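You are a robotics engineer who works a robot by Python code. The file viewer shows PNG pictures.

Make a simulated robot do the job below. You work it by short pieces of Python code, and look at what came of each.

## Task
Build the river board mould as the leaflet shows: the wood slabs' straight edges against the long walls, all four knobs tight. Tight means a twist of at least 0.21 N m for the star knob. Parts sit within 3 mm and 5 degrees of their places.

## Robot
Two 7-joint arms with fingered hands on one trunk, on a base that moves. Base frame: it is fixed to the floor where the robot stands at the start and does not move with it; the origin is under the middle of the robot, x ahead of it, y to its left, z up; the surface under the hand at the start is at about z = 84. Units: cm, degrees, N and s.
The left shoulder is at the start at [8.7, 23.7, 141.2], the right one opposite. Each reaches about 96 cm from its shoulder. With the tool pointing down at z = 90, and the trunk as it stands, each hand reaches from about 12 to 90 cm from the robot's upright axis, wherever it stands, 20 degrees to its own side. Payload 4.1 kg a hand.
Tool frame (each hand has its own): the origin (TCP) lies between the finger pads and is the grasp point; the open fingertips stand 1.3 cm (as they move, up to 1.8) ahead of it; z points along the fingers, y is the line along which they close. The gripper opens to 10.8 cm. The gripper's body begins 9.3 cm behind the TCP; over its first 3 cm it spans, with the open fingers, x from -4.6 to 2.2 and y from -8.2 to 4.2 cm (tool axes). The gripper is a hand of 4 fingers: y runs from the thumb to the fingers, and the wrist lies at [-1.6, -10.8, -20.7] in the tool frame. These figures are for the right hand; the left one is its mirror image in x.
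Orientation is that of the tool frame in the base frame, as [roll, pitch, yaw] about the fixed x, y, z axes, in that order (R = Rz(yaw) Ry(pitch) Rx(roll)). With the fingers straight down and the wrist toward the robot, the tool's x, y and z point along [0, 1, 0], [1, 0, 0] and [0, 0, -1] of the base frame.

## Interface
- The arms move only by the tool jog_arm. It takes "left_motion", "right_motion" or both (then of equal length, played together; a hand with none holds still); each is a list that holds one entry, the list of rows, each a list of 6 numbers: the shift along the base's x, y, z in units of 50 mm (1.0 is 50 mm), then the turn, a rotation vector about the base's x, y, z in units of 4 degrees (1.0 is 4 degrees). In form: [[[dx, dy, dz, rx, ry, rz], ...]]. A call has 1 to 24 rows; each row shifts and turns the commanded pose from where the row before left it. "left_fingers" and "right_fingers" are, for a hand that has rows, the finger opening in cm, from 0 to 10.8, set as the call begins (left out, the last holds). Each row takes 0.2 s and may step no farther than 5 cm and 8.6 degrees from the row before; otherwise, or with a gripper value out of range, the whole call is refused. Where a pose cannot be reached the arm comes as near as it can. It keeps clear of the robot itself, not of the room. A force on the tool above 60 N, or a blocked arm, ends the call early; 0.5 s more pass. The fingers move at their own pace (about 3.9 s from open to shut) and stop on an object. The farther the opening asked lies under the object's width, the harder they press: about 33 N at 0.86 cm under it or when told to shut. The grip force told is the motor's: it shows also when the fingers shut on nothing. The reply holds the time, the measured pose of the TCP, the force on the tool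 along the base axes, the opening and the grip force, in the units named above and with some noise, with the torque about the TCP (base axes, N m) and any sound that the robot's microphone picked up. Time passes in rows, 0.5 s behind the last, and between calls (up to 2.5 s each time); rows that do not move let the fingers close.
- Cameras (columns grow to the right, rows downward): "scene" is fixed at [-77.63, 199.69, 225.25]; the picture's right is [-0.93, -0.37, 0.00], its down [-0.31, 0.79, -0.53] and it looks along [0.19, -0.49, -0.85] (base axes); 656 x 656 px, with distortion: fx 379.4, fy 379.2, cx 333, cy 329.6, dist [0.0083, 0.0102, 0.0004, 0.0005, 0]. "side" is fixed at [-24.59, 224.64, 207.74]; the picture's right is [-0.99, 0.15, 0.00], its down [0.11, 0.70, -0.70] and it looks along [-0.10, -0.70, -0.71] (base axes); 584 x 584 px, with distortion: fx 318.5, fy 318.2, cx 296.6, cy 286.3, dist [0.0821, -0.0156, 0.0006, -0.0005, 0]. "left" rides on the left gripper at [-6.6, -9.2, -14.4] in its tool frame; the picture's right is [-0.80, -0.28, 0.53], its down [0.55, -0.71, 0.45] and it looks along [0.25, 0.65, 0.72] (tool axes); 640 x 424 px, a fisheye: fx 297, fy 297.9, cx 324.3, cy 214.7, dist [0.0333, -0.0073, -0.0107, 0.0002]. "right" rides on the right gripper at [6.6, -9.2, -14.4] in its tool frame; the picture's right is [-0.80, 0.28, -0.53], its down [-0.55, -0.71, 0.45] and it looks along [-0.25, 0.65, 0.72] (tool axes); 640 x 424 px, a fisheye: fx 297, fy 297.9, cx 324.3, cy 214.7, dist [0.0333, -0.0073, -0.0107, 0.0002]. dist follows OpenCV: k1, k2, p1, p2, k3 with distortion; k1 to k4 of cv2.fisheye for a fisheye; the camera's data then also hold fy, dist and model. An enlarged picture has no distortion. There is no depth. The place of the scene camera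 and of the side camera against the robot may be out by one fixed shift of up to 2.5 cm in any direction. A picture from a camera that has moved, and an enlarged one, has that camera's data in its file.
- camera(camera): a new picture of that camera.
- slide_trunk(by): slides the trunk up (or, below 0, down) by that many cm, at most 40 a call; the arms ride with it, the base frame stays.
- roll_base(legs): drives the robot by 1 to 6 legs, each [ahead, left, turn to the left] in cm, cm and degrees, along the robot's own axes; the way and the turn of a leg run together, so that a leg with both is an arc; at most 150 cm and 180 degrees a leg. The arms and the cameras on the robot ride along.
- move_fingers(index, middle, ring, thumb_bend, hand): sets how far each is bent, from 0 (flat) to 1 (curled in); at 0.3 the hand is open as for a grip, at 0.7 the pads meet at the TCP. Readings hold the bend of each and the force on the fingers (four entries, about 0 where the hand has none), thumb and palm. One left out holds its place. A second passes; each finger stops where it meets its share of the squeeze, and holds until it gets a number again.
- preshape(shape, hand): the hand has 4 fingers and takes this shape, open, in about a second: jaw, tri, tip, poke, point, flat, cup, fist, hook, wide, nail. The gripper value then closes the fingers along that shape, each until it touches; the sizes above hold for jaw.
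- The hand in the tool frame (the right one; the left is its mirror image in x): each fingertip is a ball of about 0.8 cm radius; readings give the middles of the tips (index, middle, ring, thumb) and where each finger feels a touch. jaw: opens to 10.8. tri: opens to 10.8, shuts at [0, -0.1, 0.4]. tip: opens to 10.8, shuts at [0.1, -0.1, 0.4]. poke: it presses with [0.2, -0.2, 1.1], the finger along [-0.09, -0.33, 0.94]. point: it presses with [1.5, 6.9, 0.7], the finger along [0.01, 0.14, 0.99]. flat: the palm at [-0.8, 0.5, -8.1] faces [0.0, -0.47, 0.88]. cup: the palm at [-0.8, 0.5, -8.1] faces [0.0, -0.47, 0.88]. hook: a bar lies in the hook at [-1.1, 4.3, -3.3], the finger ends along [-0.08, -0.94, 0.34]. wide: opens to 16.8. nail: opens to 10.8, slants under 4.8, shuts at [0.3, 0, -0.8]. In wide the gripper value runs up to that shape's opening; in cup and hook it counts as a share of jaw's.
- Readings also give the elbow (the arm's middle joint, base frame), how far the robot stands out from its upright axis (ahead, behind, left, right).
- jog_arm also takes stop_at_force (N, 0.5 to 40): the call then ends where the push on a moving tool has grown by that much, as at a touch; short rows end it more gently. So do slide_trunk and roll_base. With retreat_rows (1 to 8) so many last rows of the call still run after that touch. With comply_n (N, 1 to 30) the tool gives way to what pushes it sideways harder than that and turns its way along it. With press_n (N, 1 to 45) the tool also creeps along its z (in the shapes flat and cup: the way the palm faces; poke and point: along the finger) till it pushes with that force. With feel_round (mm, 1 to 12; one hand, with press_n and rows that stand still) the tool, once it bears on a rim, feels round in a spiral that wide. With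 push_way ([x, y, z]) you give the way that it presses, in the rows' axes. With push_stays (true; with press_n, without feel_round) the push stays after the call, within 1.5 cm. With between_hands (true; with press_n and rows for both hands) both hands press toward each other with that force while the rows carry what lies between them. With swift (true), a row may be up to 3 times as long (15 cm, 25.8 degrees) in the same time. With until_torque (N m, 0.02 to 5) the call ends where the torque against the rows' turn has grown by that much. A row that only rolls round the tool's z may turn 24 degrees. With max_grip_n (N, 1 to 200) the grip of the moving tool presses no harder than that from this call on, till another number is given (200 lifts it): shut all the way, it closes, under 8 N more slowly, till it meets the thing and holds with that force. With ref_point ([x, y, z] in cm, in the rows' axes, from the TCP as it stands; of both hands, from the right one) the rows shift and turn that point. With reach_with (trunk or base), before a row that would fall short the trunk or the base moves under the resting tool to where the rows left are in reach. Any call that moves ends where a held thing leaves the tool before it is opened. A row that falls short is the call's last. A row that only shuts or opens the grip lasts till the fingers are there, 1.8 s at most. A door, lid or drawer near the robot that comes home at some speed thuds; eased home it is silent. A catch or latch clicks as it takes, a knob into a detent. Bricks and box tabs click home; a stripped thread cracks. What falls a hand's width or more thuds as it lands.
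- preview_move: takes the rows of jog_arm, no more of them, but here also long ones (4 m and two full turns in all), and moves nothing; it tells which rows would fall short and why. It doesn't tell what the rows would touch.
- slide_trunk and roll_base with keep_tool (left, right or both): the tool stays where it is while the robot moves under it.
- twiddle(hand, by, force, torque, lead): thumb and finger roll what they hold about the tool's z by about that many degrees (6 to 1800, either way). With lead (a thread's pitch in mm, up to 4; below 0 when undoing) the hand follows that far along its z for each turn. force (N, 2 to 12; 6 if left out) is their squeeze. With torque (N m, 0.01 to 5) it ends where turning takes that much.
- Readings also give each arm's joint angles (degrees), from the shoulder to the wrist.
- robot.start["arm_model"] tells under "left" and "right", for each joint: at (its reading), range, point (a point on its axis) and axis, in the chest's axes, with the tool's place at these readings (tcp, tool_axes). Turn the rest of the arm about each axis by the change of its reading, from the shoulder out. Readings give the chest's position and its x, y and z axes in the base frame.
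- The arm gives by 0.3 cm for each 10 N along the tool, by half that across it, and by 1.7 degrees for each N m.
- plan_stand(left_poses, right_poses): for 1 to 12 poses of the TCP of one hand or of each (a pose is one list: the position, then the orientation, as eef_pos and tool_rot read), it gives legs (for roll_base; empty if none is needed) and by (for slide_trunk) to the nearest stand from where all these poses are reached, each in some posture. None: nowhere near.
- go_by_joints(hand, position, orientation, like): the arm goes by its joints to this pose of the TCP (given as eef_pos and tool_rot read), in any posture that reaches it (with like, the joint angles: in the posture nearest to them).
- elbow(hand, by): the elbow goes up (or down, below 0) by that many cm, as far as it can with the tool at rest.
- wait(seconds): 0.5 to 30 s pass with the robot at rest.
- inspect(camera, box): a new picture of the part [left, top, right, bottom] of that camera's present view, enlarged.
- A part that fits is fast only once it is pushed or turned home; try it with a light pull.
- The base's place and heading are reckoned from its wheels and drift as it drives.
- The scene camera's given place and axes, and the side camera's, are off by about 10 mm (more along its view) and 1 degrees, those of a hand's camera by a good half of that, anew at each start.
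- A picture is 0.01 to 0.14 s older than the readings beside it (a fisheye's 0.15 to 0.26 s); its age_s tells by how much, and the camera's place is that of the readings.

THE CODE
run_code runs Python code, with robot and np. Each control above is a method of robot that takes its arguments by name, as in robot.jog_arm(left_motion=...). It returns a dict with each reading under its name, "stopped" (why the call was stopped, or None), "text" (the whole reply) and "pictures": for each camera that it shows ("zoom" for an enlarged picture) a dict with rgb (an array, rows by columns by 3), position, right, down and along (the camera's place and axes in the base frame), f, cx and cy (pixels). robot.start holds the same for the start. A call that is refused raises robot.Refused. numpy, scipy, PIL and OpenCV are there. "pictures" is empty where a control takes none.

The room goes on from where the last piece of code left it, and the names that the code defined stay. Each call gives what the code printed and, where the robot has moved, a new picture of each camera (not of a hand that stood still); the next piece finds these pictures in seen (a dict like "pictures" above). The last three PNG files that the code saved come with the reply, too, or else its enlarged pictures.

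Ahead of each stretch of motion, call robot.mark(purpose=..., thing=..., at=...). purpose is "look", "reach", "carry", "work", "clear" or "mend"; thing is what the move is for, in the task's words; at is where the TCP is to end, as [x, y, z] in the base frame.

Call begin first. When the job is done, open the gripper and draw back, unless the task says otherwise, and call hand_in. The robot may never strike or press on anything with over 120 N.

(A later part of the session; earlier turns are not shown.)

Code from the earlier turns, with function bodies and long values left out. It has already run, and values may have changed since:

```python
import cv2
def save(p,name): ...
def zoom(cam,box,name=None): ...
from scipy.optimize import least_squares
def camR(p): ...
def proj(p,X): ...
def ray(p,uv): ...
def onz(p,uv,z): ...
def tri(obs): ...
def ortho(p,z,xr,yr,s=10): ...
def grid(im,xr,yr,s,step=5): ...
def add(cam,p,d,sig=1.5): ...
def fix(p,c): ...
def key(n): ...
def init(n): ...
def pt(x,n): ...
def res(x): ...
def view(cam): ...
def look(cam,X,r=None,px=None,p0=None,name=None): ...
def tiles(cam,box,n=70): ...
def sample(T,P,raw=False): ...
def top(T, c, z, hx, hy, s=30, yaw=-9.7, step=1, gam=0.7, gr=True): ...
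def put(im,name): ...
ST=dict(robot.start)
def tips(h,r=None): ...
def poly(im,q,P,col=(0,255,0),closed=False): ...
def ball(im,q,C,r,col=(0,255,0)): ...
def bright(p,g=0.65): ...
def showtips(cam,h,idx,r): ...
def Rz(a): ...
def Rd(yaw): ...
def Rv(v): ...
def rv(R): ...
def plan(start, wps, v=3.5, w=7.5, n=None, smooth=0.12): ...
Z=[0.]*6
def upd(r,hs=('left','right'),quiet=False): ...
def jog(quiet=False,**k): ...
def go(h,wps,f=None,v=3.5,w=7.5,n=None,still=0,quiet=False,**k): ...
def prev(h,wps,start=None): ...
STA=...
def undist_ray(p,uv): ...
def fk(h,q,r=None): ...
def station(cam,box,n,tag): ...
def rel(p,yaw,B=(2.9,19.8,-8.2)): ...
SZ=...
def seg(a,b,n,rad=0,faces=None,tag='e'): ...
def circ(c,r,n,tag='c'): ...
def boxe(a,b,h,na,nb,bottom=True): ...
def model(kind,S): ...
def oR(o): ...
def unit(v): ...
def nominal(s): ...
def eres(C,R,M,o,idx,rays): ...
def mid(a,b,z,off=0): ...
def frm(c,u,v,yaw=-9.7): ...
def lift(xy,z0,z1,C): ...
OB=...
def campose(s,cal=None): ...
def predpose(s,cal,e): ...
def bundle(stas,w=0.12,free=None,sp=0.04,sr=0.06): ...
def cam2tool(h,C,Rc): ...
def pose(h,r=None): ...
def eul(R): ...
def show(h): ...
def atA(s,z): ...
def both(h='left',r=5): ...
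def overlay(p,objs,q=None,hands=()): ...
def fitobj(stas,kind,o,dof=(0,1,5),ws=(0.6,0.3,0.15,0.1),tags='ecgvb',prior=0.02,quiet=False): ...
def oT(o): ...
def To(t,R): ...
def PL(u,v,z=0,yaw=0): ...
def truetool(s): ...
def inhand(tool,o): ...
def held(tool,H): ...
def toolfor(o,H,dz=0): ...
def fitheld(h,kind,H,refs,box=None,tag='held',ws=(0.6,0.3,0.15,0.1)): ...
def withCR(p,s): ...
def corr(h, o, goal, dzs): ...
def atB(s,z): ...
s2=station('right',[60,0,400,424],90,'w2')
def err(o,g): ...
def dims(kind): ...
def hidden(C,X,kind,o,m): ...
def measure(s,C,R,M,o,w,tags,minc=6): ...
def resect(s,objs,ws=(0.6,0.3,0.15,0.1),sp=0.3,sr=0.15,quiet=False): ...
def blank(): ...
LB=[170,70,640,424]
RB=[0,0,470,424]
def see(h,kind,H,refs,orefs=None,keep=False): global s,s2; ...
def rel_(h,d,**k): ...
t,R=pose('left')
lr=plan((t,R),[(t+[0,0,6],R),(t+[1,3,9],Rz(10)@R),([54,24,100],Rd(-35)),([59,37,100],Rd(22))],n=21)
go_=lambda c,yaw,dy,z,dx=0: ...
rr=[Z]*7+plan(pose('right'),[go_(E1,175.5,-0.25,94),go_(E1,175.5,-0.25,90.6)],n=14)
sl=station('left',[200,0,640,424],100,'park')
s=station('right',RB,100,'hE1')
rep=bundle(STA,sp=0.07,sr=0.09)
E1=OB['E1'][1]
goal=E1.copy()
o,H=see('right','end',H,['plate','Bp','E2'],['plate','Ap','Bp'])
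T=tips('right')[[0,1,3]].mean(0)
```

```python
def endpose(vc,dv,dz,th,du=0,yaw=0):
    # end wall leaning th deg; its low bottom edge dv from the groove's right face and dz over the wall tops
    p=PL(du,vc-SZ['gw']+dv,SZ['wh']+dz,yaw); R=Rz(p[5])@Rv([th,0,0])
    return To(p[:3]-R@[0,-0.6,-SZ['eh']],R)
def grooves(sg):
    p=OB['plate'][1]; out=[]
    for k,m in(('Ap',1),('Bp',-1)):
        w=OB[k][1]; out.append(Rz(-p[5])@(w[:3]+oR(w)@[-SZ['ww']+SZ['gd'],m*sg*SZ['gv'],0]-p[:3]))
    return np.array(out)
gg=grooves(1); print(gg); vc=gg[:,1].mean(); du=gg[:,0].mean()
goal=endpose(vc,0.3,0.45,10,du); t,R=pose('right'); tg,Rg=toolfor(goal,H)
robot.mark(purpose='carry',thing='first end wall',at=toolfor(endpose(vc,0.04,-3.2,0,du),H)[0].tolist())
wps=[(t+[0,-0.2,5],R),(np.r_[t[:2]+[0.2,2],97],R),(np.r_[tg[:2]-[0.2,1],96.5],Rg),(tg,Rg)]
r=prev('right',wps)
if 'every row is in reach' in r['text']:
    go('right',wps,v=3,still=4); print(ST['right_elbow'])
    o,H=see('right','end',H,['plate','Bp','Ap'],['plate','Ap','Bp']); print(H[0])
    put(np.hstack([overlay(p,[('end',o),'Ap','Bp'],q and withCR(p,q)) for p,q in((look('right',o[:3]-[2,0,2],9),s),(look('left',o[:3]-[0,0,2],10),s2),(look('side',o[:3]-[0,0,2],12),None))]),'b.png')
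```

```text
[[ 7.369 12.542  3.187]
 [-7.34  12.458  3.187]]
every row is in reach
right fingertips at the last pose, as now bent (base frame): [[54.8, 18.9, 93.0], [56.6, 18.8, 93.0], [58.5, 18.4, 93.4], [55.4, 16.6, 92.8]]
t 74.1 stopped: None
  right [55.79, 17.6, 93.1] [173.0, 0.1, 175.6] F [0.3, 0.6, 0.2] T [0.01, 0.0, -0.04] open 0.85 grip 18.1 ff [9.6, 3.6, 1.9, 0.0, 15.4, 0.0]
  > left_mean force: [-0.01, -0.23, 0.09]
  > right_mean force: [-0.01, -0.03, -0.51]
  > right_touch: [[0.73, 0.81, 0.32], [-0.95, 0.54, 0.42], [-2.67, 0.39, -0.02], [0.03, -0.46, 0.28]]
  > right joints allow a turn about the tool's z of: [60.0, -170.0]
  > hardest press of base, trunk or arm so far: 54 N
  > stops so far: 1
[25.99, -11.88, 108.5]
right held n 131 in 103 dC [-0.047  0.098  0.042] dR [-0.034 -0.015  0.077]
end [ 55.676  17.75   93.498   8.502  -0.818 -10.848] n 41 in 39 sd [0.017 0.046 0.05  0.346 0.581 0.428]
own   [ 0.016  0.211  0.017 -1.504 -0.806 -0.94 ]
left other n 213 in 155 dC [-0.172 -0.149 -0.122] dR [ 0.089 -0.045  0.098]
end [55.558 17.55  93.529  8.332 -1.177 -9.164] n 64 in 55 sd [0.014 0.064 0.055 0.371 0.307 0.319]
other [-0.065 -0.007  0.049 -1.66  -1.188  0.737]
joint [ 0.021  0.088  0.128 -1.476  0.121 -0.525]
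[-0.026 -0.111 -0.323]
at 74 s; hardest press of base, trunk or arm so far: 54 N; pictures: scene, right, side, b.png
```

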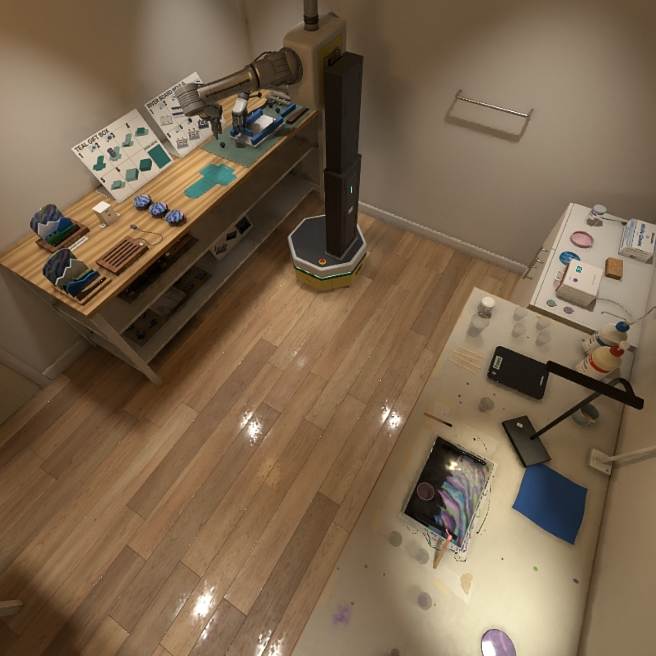

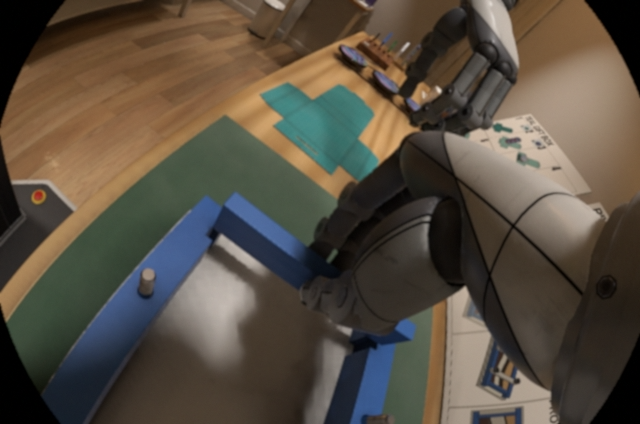

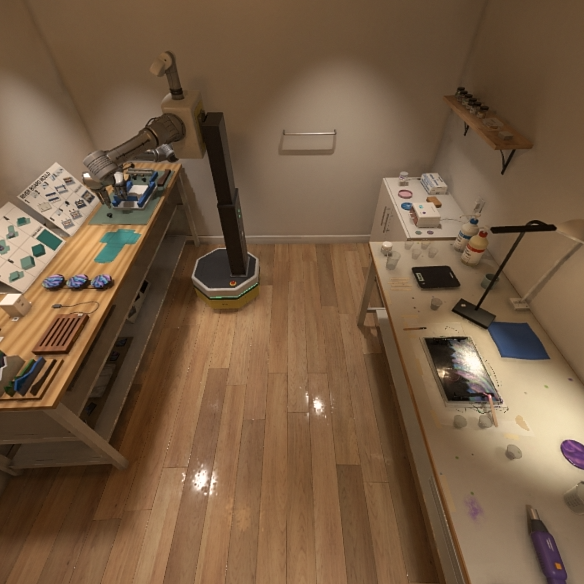

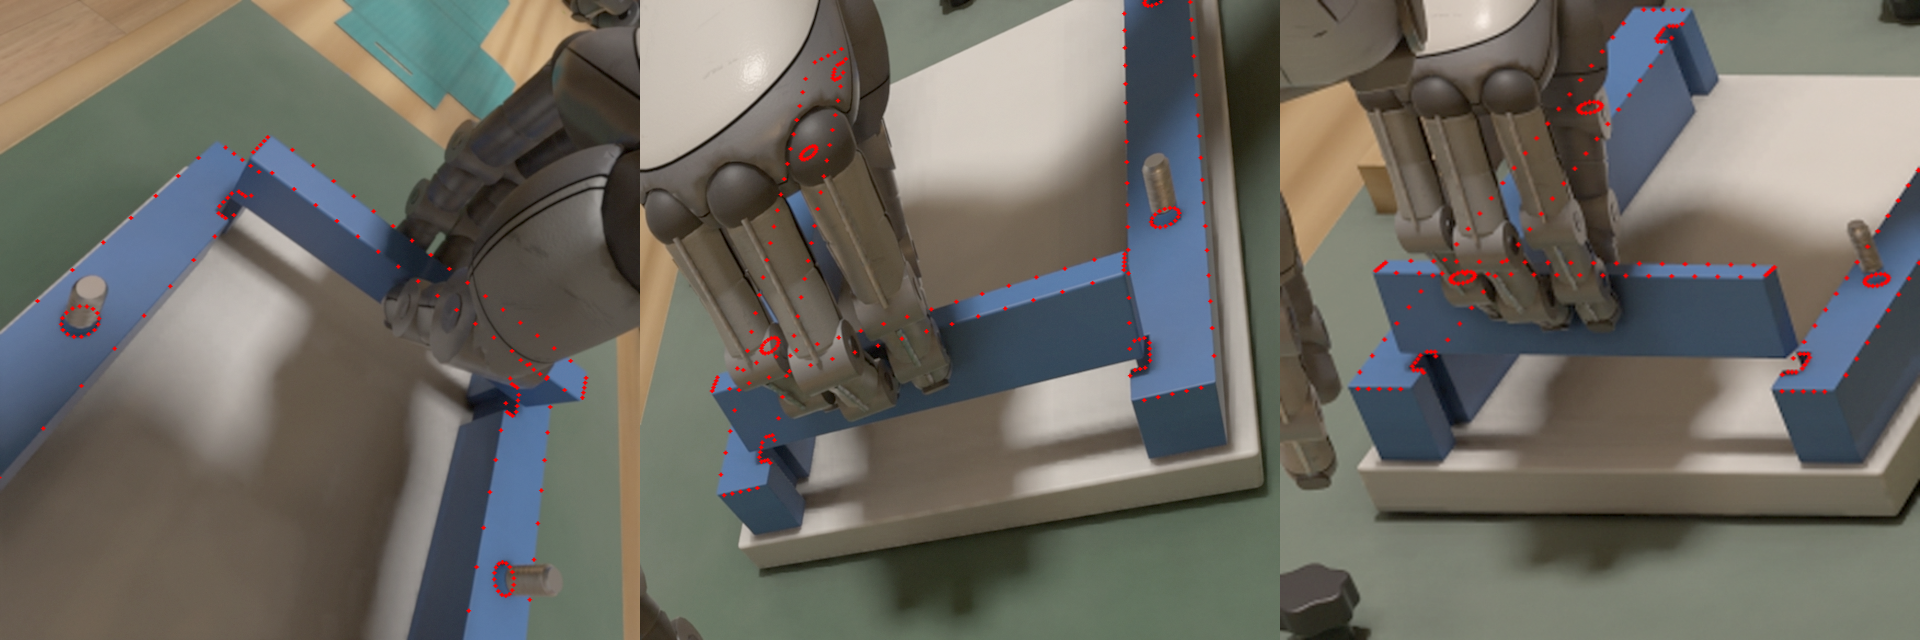

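```python
SZ['eh']=3.17
def local(stas,kind,o,walls=('Ap','Bp'),ws=(0.2,0.12,0.1),verbose=True):
    o=o.copy(); M=model(kind,SZ); walls=list(walls); ns=len(stas); W0={k:OB[k][1].copy() for k in walls}
    Ms={k:model(k,SZ) for k in('plate','wall','end','bar')}
    for w in ws:
        ms=[]
        for i,s in enumerate(stas):
            s['occ']=[(kind,o)]; ww=w if s['cam'] in('left','right') else max(w,0.25)
            ms+=[(i,k,Ms[OB[k][0]])+measure(s,*s['CR'],Ms[OB[k][0]],OB[k][1],ww,'egst' if k!='b1p' and k!='b2p' else 'e',8) for k in s['objs']]
            ms.append((i,None,M)+measure(s,*s['CR'],M,o,ww,'ecvbk',6))
        def un(x):
            O={k:OB[k][1].copy() for k in OB}; O[None]=o+x[6*ns:6*ns+6]
            for j,k in enumerate(walls): O[k][[0,1,5]]+=x[6*ns+6+3*j:6*ns+9+3*j]
            return O,[(s['CR'][0]+x[6*i:6*i+3],Rv(x[6*i+3:6*i+6])@s['CR'][1]) for i,s in enumerate(stas)]
        def f(x):
            O,CR=un(x); r=[x[6*ns:6*ns+6]/[1,1,1,5,5,5]]
            for i,k,m,idx,rays in ms:
                e=eres(*CR[i],m,O[k],idx,rays); r.append(0.7*np.sign(e)*np.sqrt(np.log1p((e/(w/4 if stas[i]['cam'] in('left','right') else 0.05))**2)))
            for s,(C,R) in zip(stas,CR): C0,R0_=campose(s); r+=[(C-C0)/(0.12 if s['cam'] in('left','right') else 0.5),rv(R@R0_.T)/0.12]
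            for k in walls: r.append((O[k]-W0[k])[[0,1,5]]/[0.04,0.04,0.25])
            return np.concatenate(r)
        sol=least_squares(f,np.zeros(6*ns+6+3*len(walls)),max_nfev=20); O,CR=un(sol.x); o=O[None]
        for k in walls: OB[k]=(OB[k][0],O[k])
        for s,c in zip(stas,CR): s['CR']=c
    sd=np.sqrt(np.diag(np.linalg.pinv(sol.jac.T@sol.jac)))[6*ns:6*ns+6]
    if verbose: print('local',err(o,goal),'sd',sd,'n',[(len(m[3]),int((np.abs(eres(*stas[m[0]]['CR'],M,o,m[3],m[4]))<0.04).sum())) for m in ms if m[1] is None])
    return o
def fixedsta(cam,X,r,objs):
    p0=view(cam); uv=proj(fix(p0,cam),X)[0]; h=r*p0['f']/np.linalg.norm(X-p0['position'])*1.4; h=max(h,20)
    s=station(cam,[uv[0]-h,uv[1]-h,uv[0]+h,uv[1]+h],min(int(2*h),60),'f'); STA.pop(); s['objs']=objs; s['CR']=campose(s); return s
def corners(o):
    p=OB['plate'][1]; return np.array([Rz(-p[5])@(o[:3]+oR(o)@[a*7.32,b*0.6,-3.185]-p[:3])-[0,0,SZ['wh']] for a in(1,-1) for b in(-1,1)])
s3=fixedsta('side',PL(0,6,2)[:3],17,['plate','Ap','Bp'])
o=local([s,s2],'end',o); print(grooves(1)); print(corners(o))
o=local([s,s2,s3],'end',o); print(grooves(1)); print(corners(o))
def ends(sg,o):
    rows=[]
    for a in(1,-1):
        X=PL(a*7.2,sg*12.5,3.8)[:3]; ims=[]
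        for c,q in(('right',s),('left',s2)):
            p=look(c,X,2.6); qq=withCR(p,q); im=overlay(p,['Ap','Bp'],qq); M=model('end',SZ)
            for uv in proj(qq,M[0]@oR(o).T+o[:3]):
                if abs(uv).max()<3000: cv2.circle(im,tuple(int(k) for k in np.round(uv*16)),24,(255,255,0),-1,cv2.LINE_AA,4)
            ims.append(im)
        rows.append(np.hstack(ims))
    put(np.vstack(rows),'b.png')
ends(1,o)
```

```text
local [ 0.029  0.1    0.142 -1.607 -0.027 -0.391] sd [0.012 0.016 0.016 0.351 0.134 0.139] n [(35, 29), (56, 54)]
[[ 7.406 12.533  3.187]
 [-7.331 12.417  3.187]]
[[ 7.364 12.124  0.569]
 [ 7.372 13.311  0.744]
 [-7.276 12.223  0.561]
 [-7.268 13.411  0.736]]
local [ 0.035  0.083  0.131 -1.666  0.034 -0.514] sd [0.012 0.017 0.014 0.345 0.116 0.139] n [(35, 27), (56, 54), (67, 48)]
[[ 7.404 12.475  3.187]
 [-7.324 12.395  3.187]]
[[ 7.366 12.087  0.551]
 [ 7.377 13.274  0.725]
 [-7.273 12.218  0.558]
 [-7.262 13.405  0.732]]
at 74 s; hardest press of base, trunk or arm so far: 54 N; pictures: b.png
```

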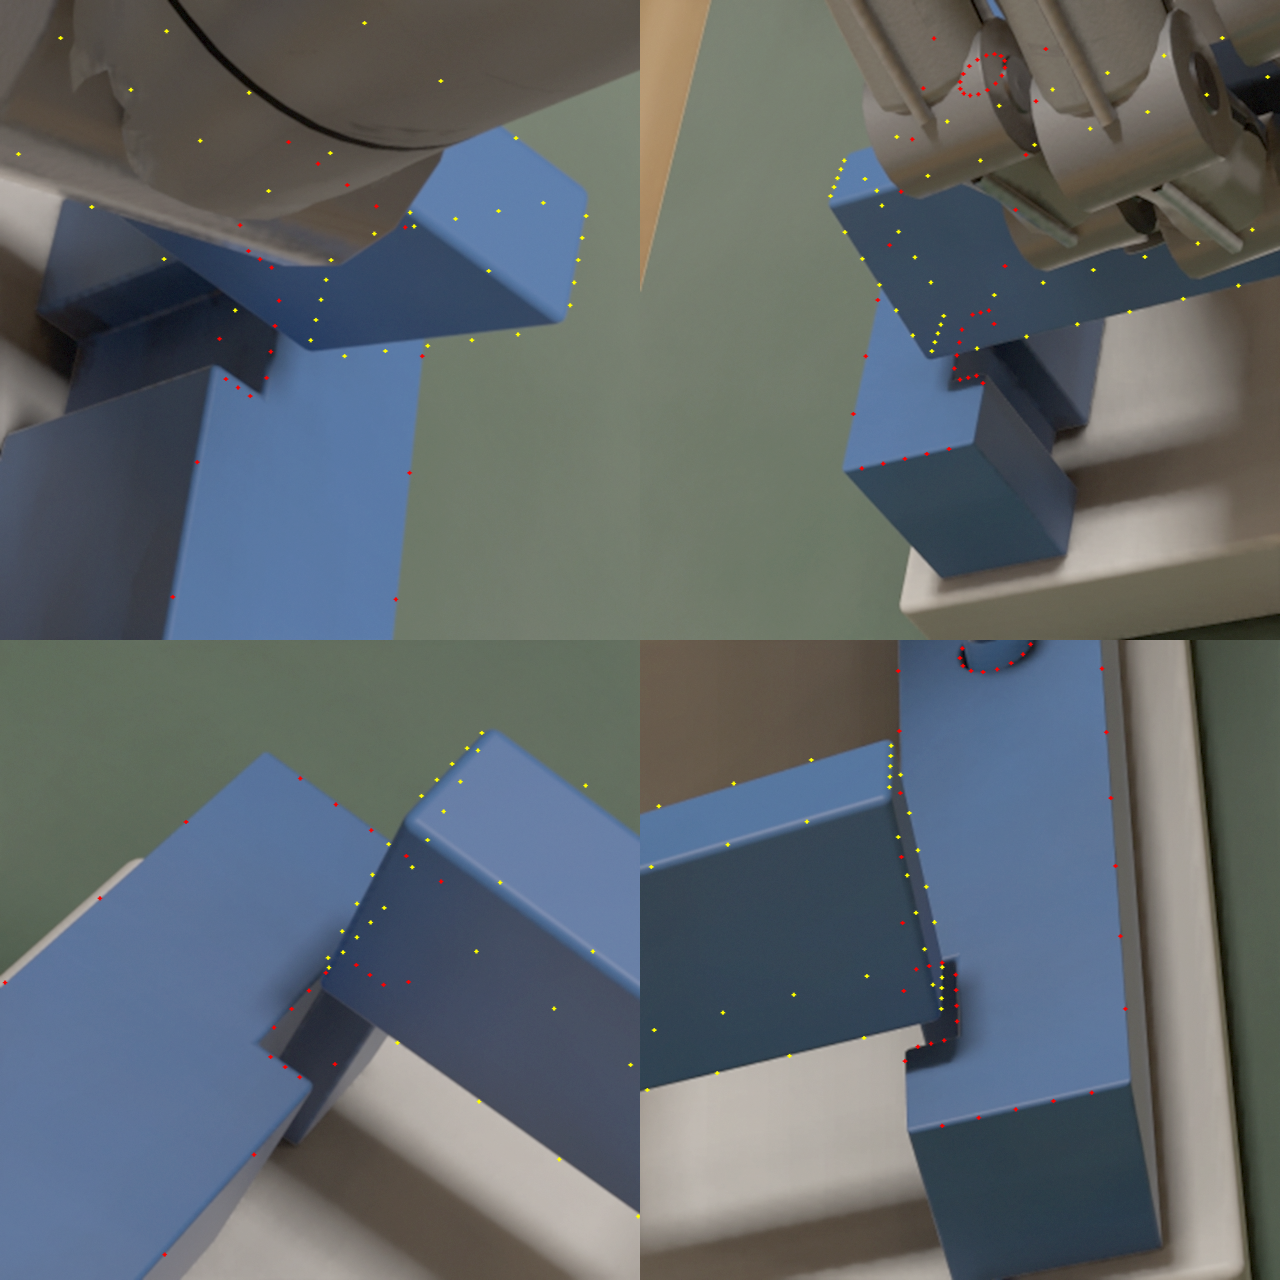

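```python
def setwall(k,u,v,yaw):
    OB[k]=('wall',PL(u,v,SZ['wh'],yaw))
OB['Ap']=('wall',np.array([61.39,4.196,89.819,0,0,-9.93])); OB['Bp']=('wall',np.array([45.645,6.863,89.819,0,0,169.93]))
gg=grooves(1); print(gg); vc=gg[:,1].mean(); du=0.035; gy=np.degrees((gg[0,1]-gg[1,1])/14.7)
goal=endpose(vc,0.3,-0.02,10,du,gy)
go('right',corr('right',o,goal,[0.25,0]),v=0.15,w=0.8,stop_at_force=2.5,still=3)
def see2(h,kind,H,refs=('plate','Ap','Bp'),side=False,walls=()):
    global s,s2
    s=station(h,LB if h=='left' else RB,100,'held'); STA.pop(); s['objs']=list(refs); s['CR']=campose(s)
    o=fitobj([s],kind,held(truetool(s),H),range(6),ws=(0.3,0.15,0.1),prior=0.05,quiet=True); H1=inhand(truetool(s),o)
    s['occ']=[(kind,o)]; resect(s,refs,(0.36,0.2,0.1),sp=0.15,quiet=True); o=held(truetool(s),H1)
    oh='right' if h=='left' else 'left'
    s2=station(oh,[230,0,640,424] if oh=='left' else RB,100,'other'); STA.pop(); s2['objs']=list(refs); s2['occ']=[(kind,o)]; resect(s2,refs,(0.3,0.15,0.1),sp=0.15,quiet=True)
    o=local([s,s2]+([fixedsta('side',o[:3],15,list(refs))] if side else []),kind,o,walls)
    return o,inhand(truetool(s),o)
H=inhand(truetool(s),o); o,H=see2('right','end',H); print(corners(o)); ends(1,o)
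```

```text
[[ 7.392 12.544  3.187]
 [-7.337 12.458  3.187]]
t 76.4 stopped: None
  right [55.7, 17.56, 92.68] [171.5, 0.1, 176.2] F [0.4, -0.1, 0.3] T [0.01, -0.01, 0.0] open 0.85 grip 17.7 ff [9.6, 3.8, 2.3, 0.1, 15.8, 0.0]
  > left_mean force: [0.13, 0.2, 0.1]
  > right_mean force: [-0.02, -0.14, -0.49]
  > right_touch: [[0.85, 0.75, 0.4], [-1.05, 0.55, 0.41], [-2.59, 0.36, 0.0], [-0.05, -0.56, 0.31]]
  > right joints allow a turn about the tool's z of: [60.0, -170.0]
  > hardest press of base, trunk or arm so far: 54 N
  > stops so far: 1
local [-0.102  0.091 -0.114 -0.072 -1.1   -0.233] sd [0.013 0.018 0.018 0.386 0.183 0.173] n [(33, 32), (40, 30)]
[[ 7.314 12.263 -0.008]
 [ 7.308 13.445  0.199]
 [-7.323 12.236 -0.289]
 [-7.33  13.418 -0.082]]
at 76 s; hardest press of base, trunk or arm so far: 54 N; pictures: scene, right, side, b.png
```

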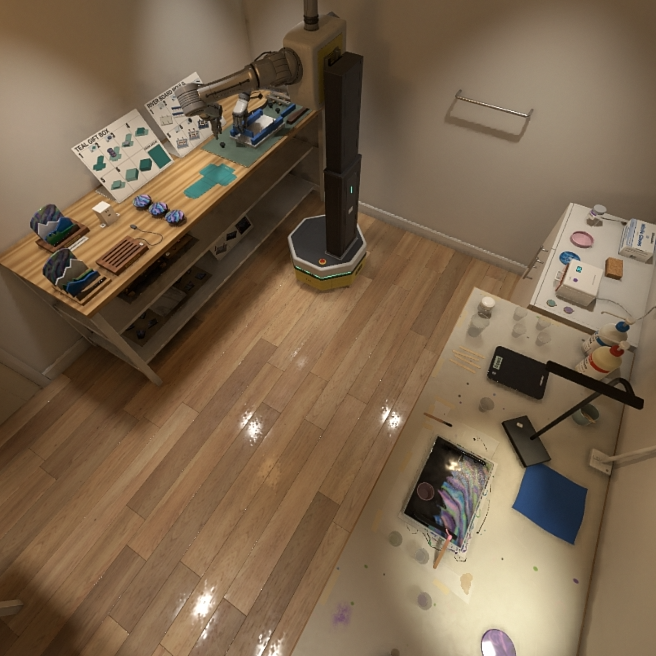

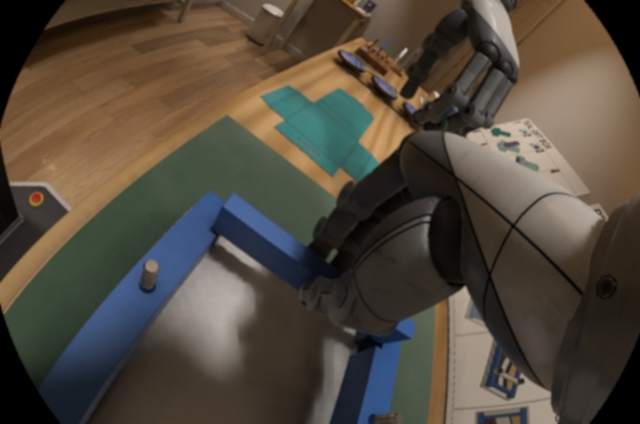

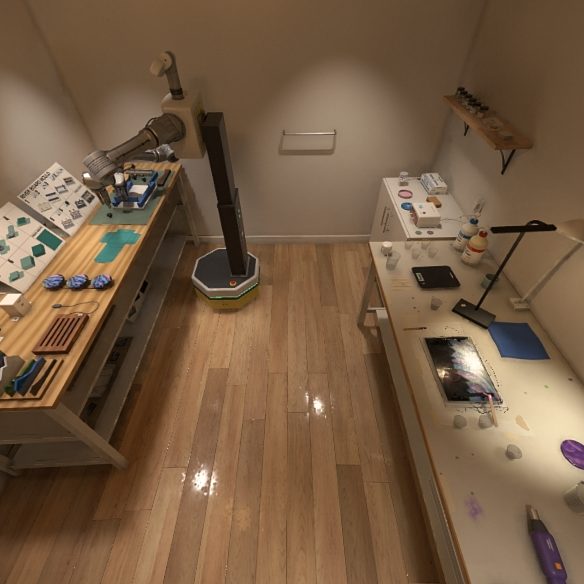

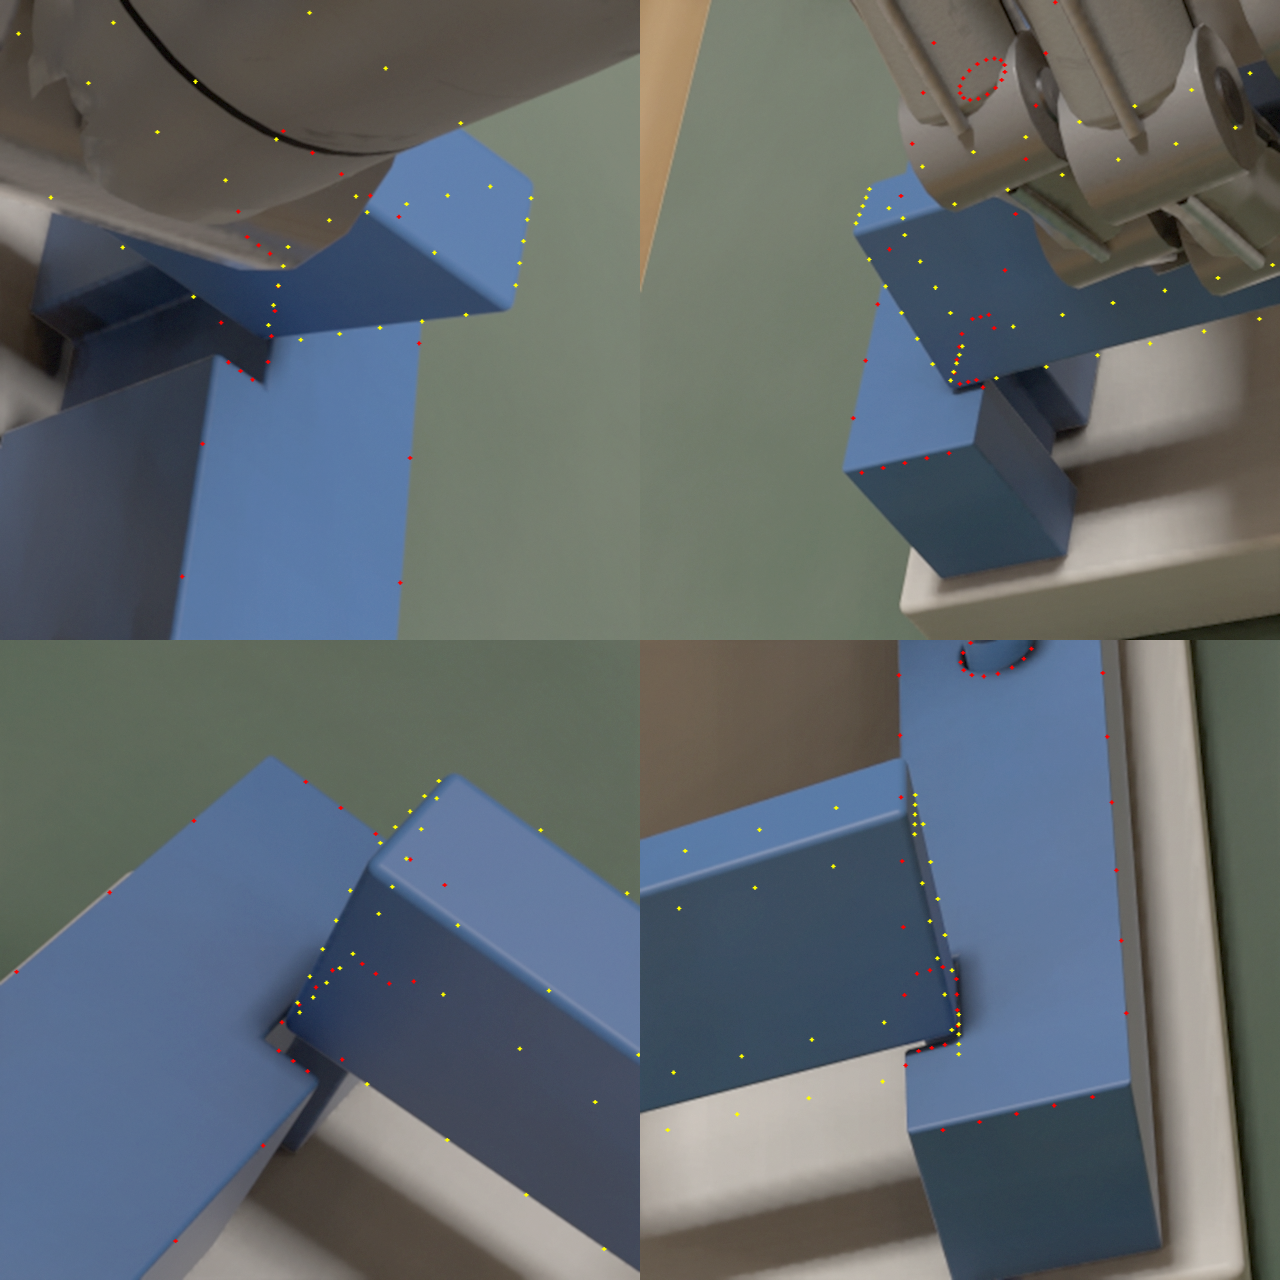

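```python
o=local([s,s2],'end',goal+[0,0,0.05,0,0,0],walls=(),ws=(0.3,0.2,0.12,0.1)); print(corners(o)); H=inhand(truetool(s),o); ends(1,o)
def see2(h,kind,H,refs=('plate','Ap','Bp'),side=False,walls=(),ws=(0.3,0.2,0.12,0.1)):
    global s,s2
    s=station(h,LB if h=='left' else RB,100,'held'); STA.pop(); s['objs']=list(refs); s['CR']=campose(s)
    o=held(truetool(s),H); s['occ']=[(kind,o)]; resect(s,refs,(0.35,0.2,0.1),sp=0.15,quiet=True); o=held(truetool(s),H)
    oh='right' if h=='left' else 'left'
    s2=station(oh,[230,0,640,424] if oh=='left' else RB,100,'other'); STA.pop(); s2['objs']=list(refs); s2['occ']=[(kind,o)]; resect(s2,refs,(0.3,0.15,0.1),sp=0.15,quiet=True)
    o=local([s,s2]+([fixedsta('side',o[:3],15,list(refs))] if side else []),kind,o,walls,ws)
    return o,inhand(truetool(s),o)
```

```text
local [-0.053 -0.017  0.015 -0.162  0.192  0.671] sd [0.012 0.015 0.014 0.368 0.129 0.138] n [(33, 27), (64, 54)]
[[ 7.29  12.265 -0.044]
 [ 7.27  13.447  0.161]
 [-7.347 12.007  0.005]
 [-7.367 13.189  0.21 ]]
at 76 s; hardest press of base, trunk or arm so far: 54 N; pictures: b.png
```

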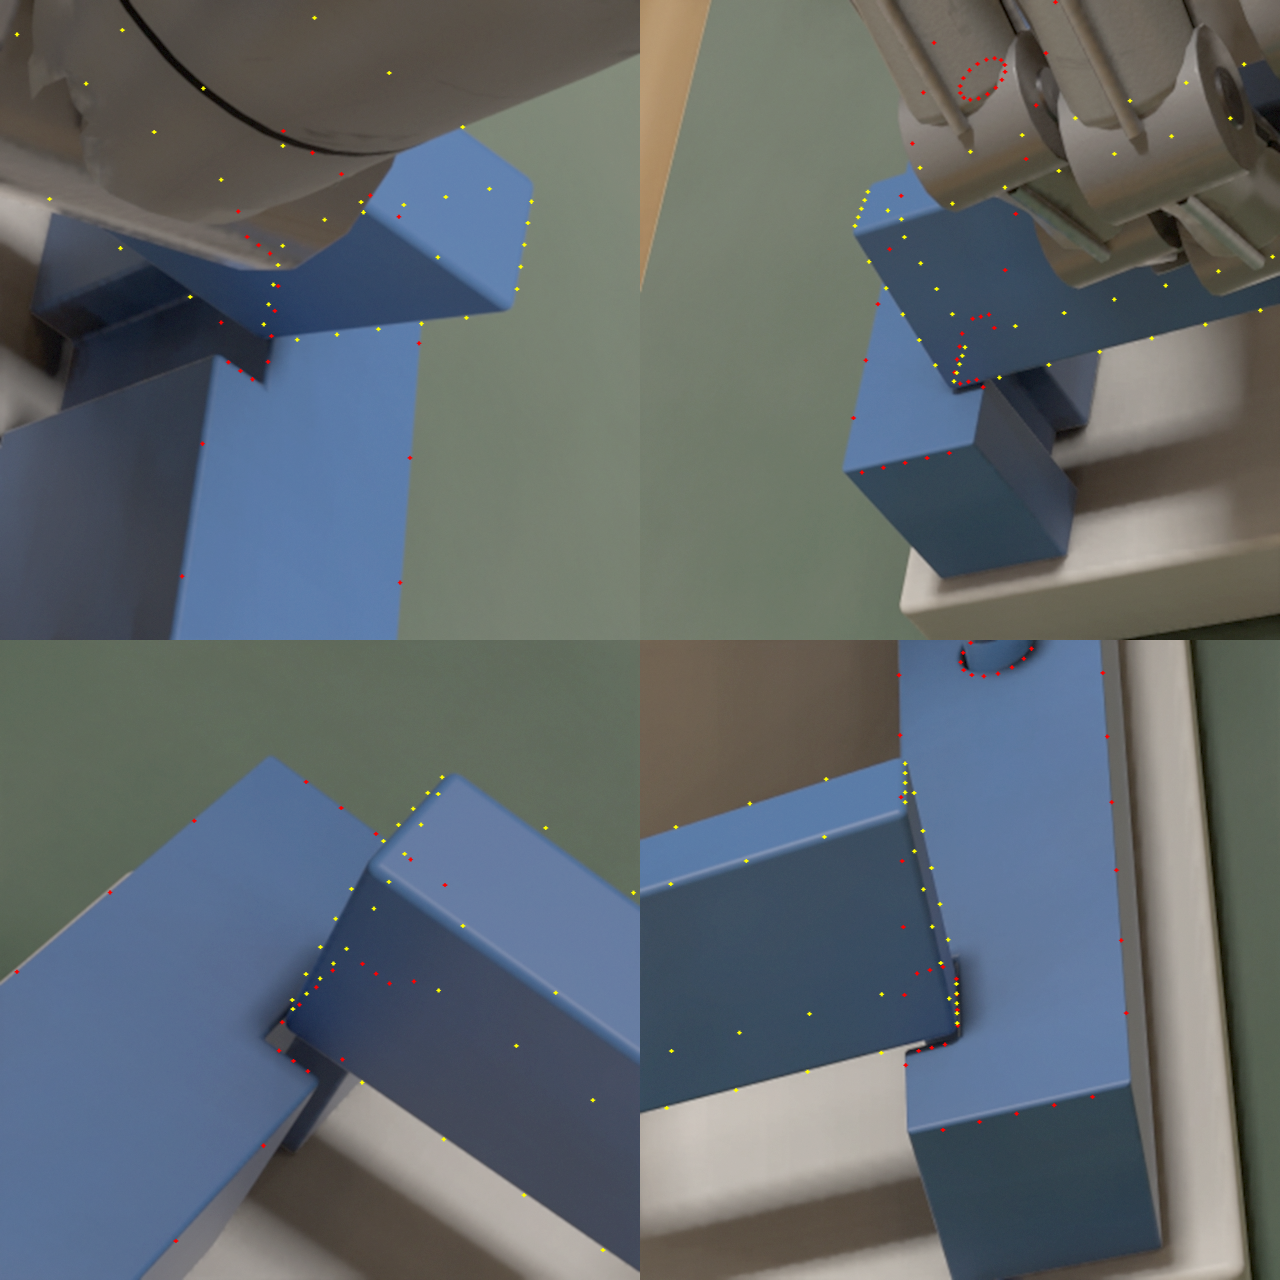

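```python
def via(h,o,goals):
    t,R=pose(h); return [(g[:3]+oR(g)@oR(o).T@(t-o[:3]),oR(g)@oR(o).T@R) for g in goals]
gs=[endpose(vc,0.18,-0.08,10,du,gy),endpose(vc,0.02,-0.16,10,du,gy),endpose(vc,0.05,-0.35,9,du,gy),endpose(vc,0.07,-0.65,5.5,du,gy)]
go('right',via('right',o,gs),v=0.1,w=0.9,stop_at_force=4,still=3)
goal=gs[-1]; o,H=see2('right','end',H); print(corners(o)); ends(1,o)
```

```text
t 79.7 stopped: None
  right [55.81, 17.67, 91.96] [175.7, 0.1, 175.7] F [0.5, -0.4, -0.3] T [0.01, -0.05, -0.02] open 0.86 grip 18.3 ff [10.1, 3.4, 2.0, 0.1, 16.3, 0.0]
  > left_mean force: [0.04, -0.08, -0.08]
  > right_mean force: [-0.19, -0.83, -0.33]
  > right_touch: [[0.98, 0.72, 0.43], [-1.01, 0.52, 0.42], [-2.62, 0.43, 0.02], [0.06, -0.67, 0.27]]
  > right joints allow a turn about the tool's z of: [70.0, -160.0]
  > hardest press of base, trunk or arm so far: 54 N
  > stops so far: 1
local [ 0.039 -0.007 -0.112 -0.035 -0.727 -0.184] sd [0.012 0.015 0.015 0.363 0.152 0.143] n [(33, 25), (56, 49)]
[[ 7.433 11.942 -0.684]
 [ 7.429 13.137 -0.57 ]
 [-7.205 11.903 -0.869]
 [-7.21  13.097 -0.755]]
at 80 s; hardest press of base, trunk or arm so far: 54 N; pictures: scene, right, side, b.png
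```

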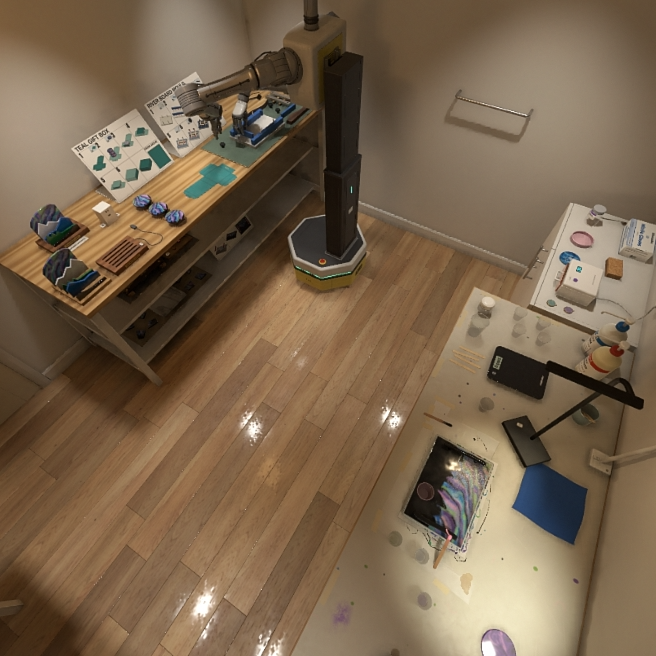

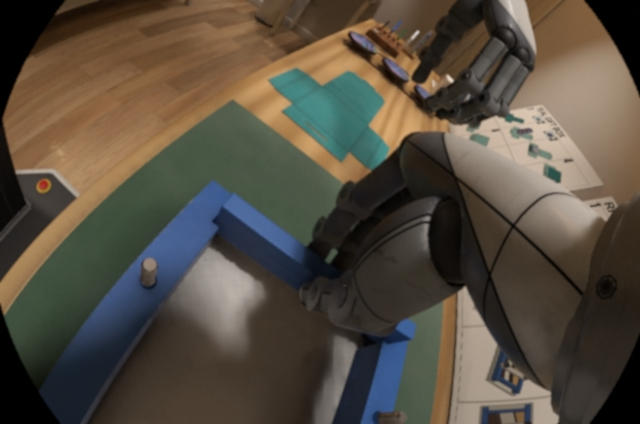

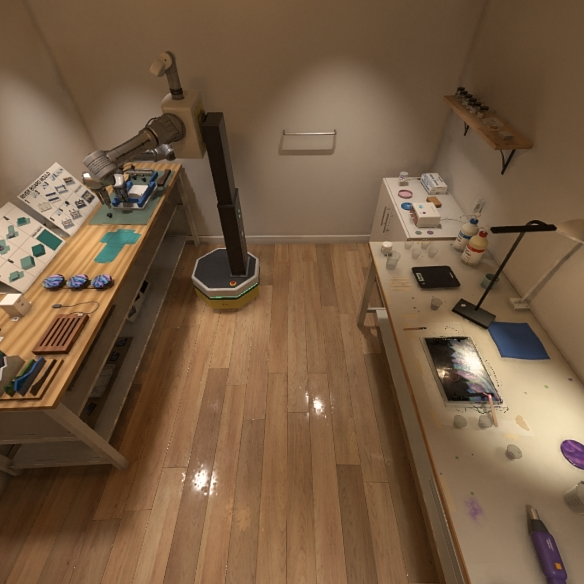

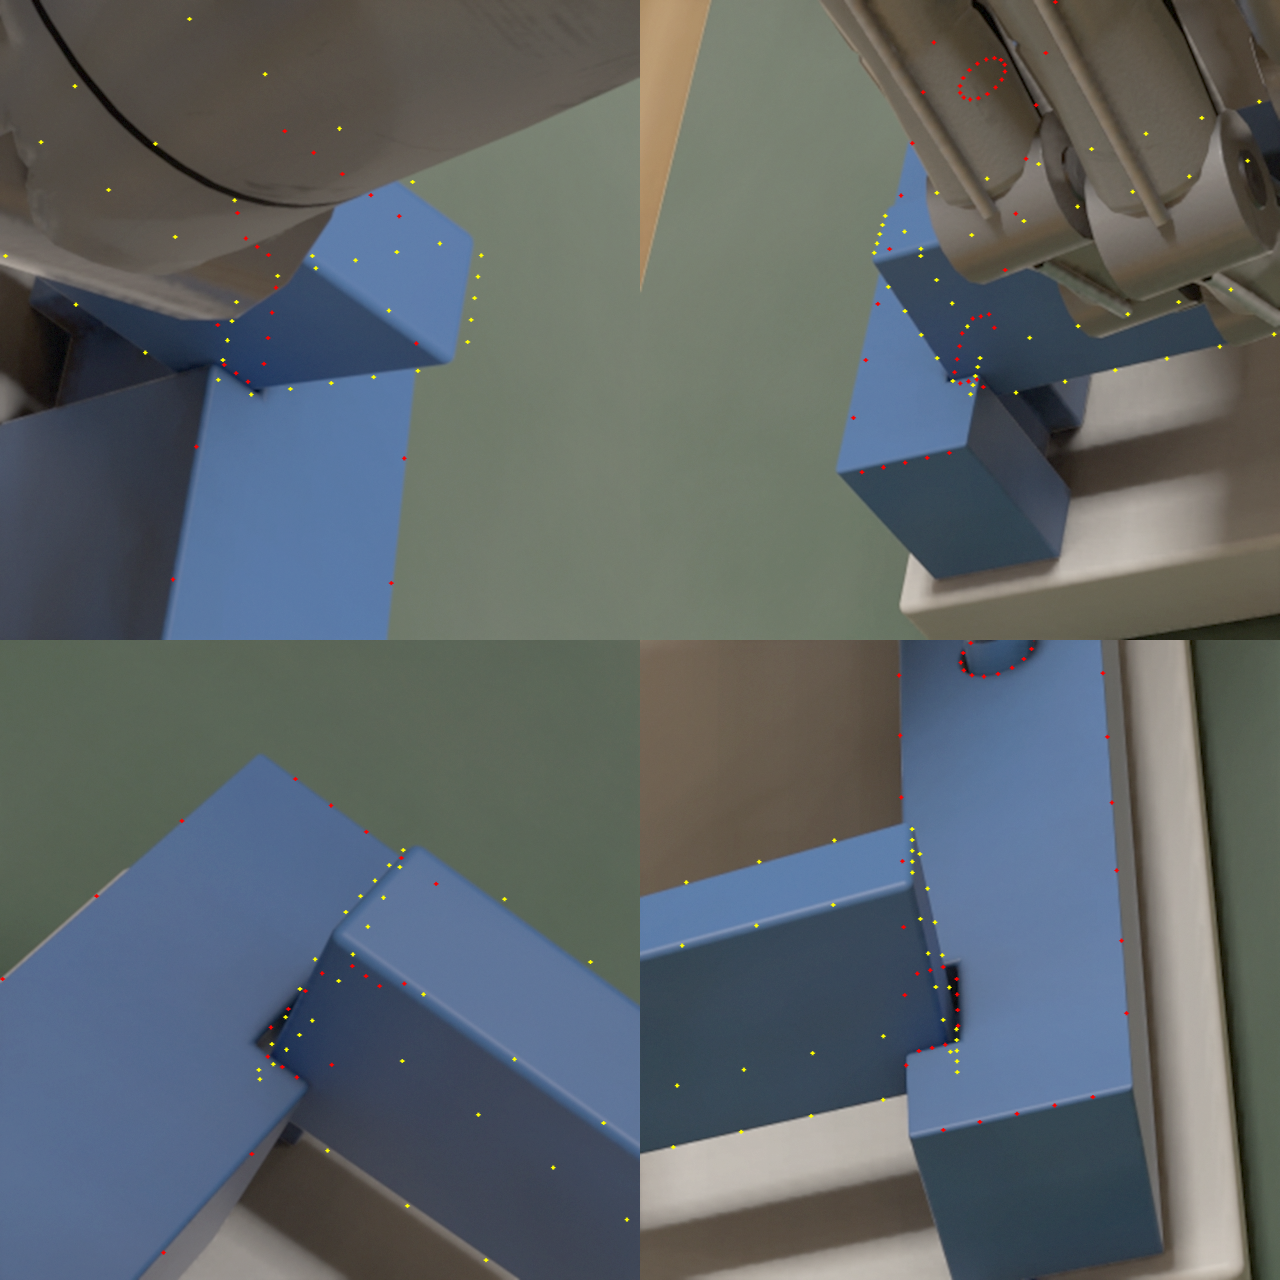

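```python
gs=[endpose(vc,0.06,-1.0,2.5,0.03,gy),endpose(vc,0.04,-1.5,0,0.03,gy),endpose(vc,0.04,-3.3,0,0.03,gy)]
go('right',via('right',o,gs),v=0.3,w=1.2,stop_at_force=6,comply_n=3,still=2)
goal=endpose(vc,0.04,-3.19,0,0.03,gy); o,H=see2('right','end',H); print(corners(o)); ends(1,o)
```

```text
t 83.0 stopped: None
  right [55.75, 17.9, 89.49] [-179.1, -1.1, 176.0] F [0.4, -0.2, 3.4] T [-0.02, 0.02, -0.04] open 0.85 grip 17.4 ff [11.0, 4.4, 2.3, 0.0, 18.2, 0.0]
  > left_mean force: [-0.21, 0.03, -0.19]
  > right_mean force: [0.99, -0.64, 3.14]
  > right_touch: [[0.92, 0.82, 0.38], [-0.99, 0.57, 0.39], [-2.68, 0.43, -0.02], [-0.01, -0.55, 0.32]]
  > right joints allow a turn about the tool's z of: [70.0, -130.0]
  > hardest press of base, trunk or arm so far: 54 N
  > stops so far: 1
local [-0.015 -0.007  0.036  0.235 -0.139 -0.162] sd [0.986 0.171 0.023 0.324 0.271 0.24 ] n [(20, 20), (35, 30)]
[[ 7.341 11.928 -3.153]
 [ 7.337 13.128 -3.148]
 [-7.299 11.883 -3.189]
 [-7.303 13.083 -3.184]]
at 83 s; hardest press of base, trunk or arm so far: 54 N; pictures: scene, right, side, b.png
```

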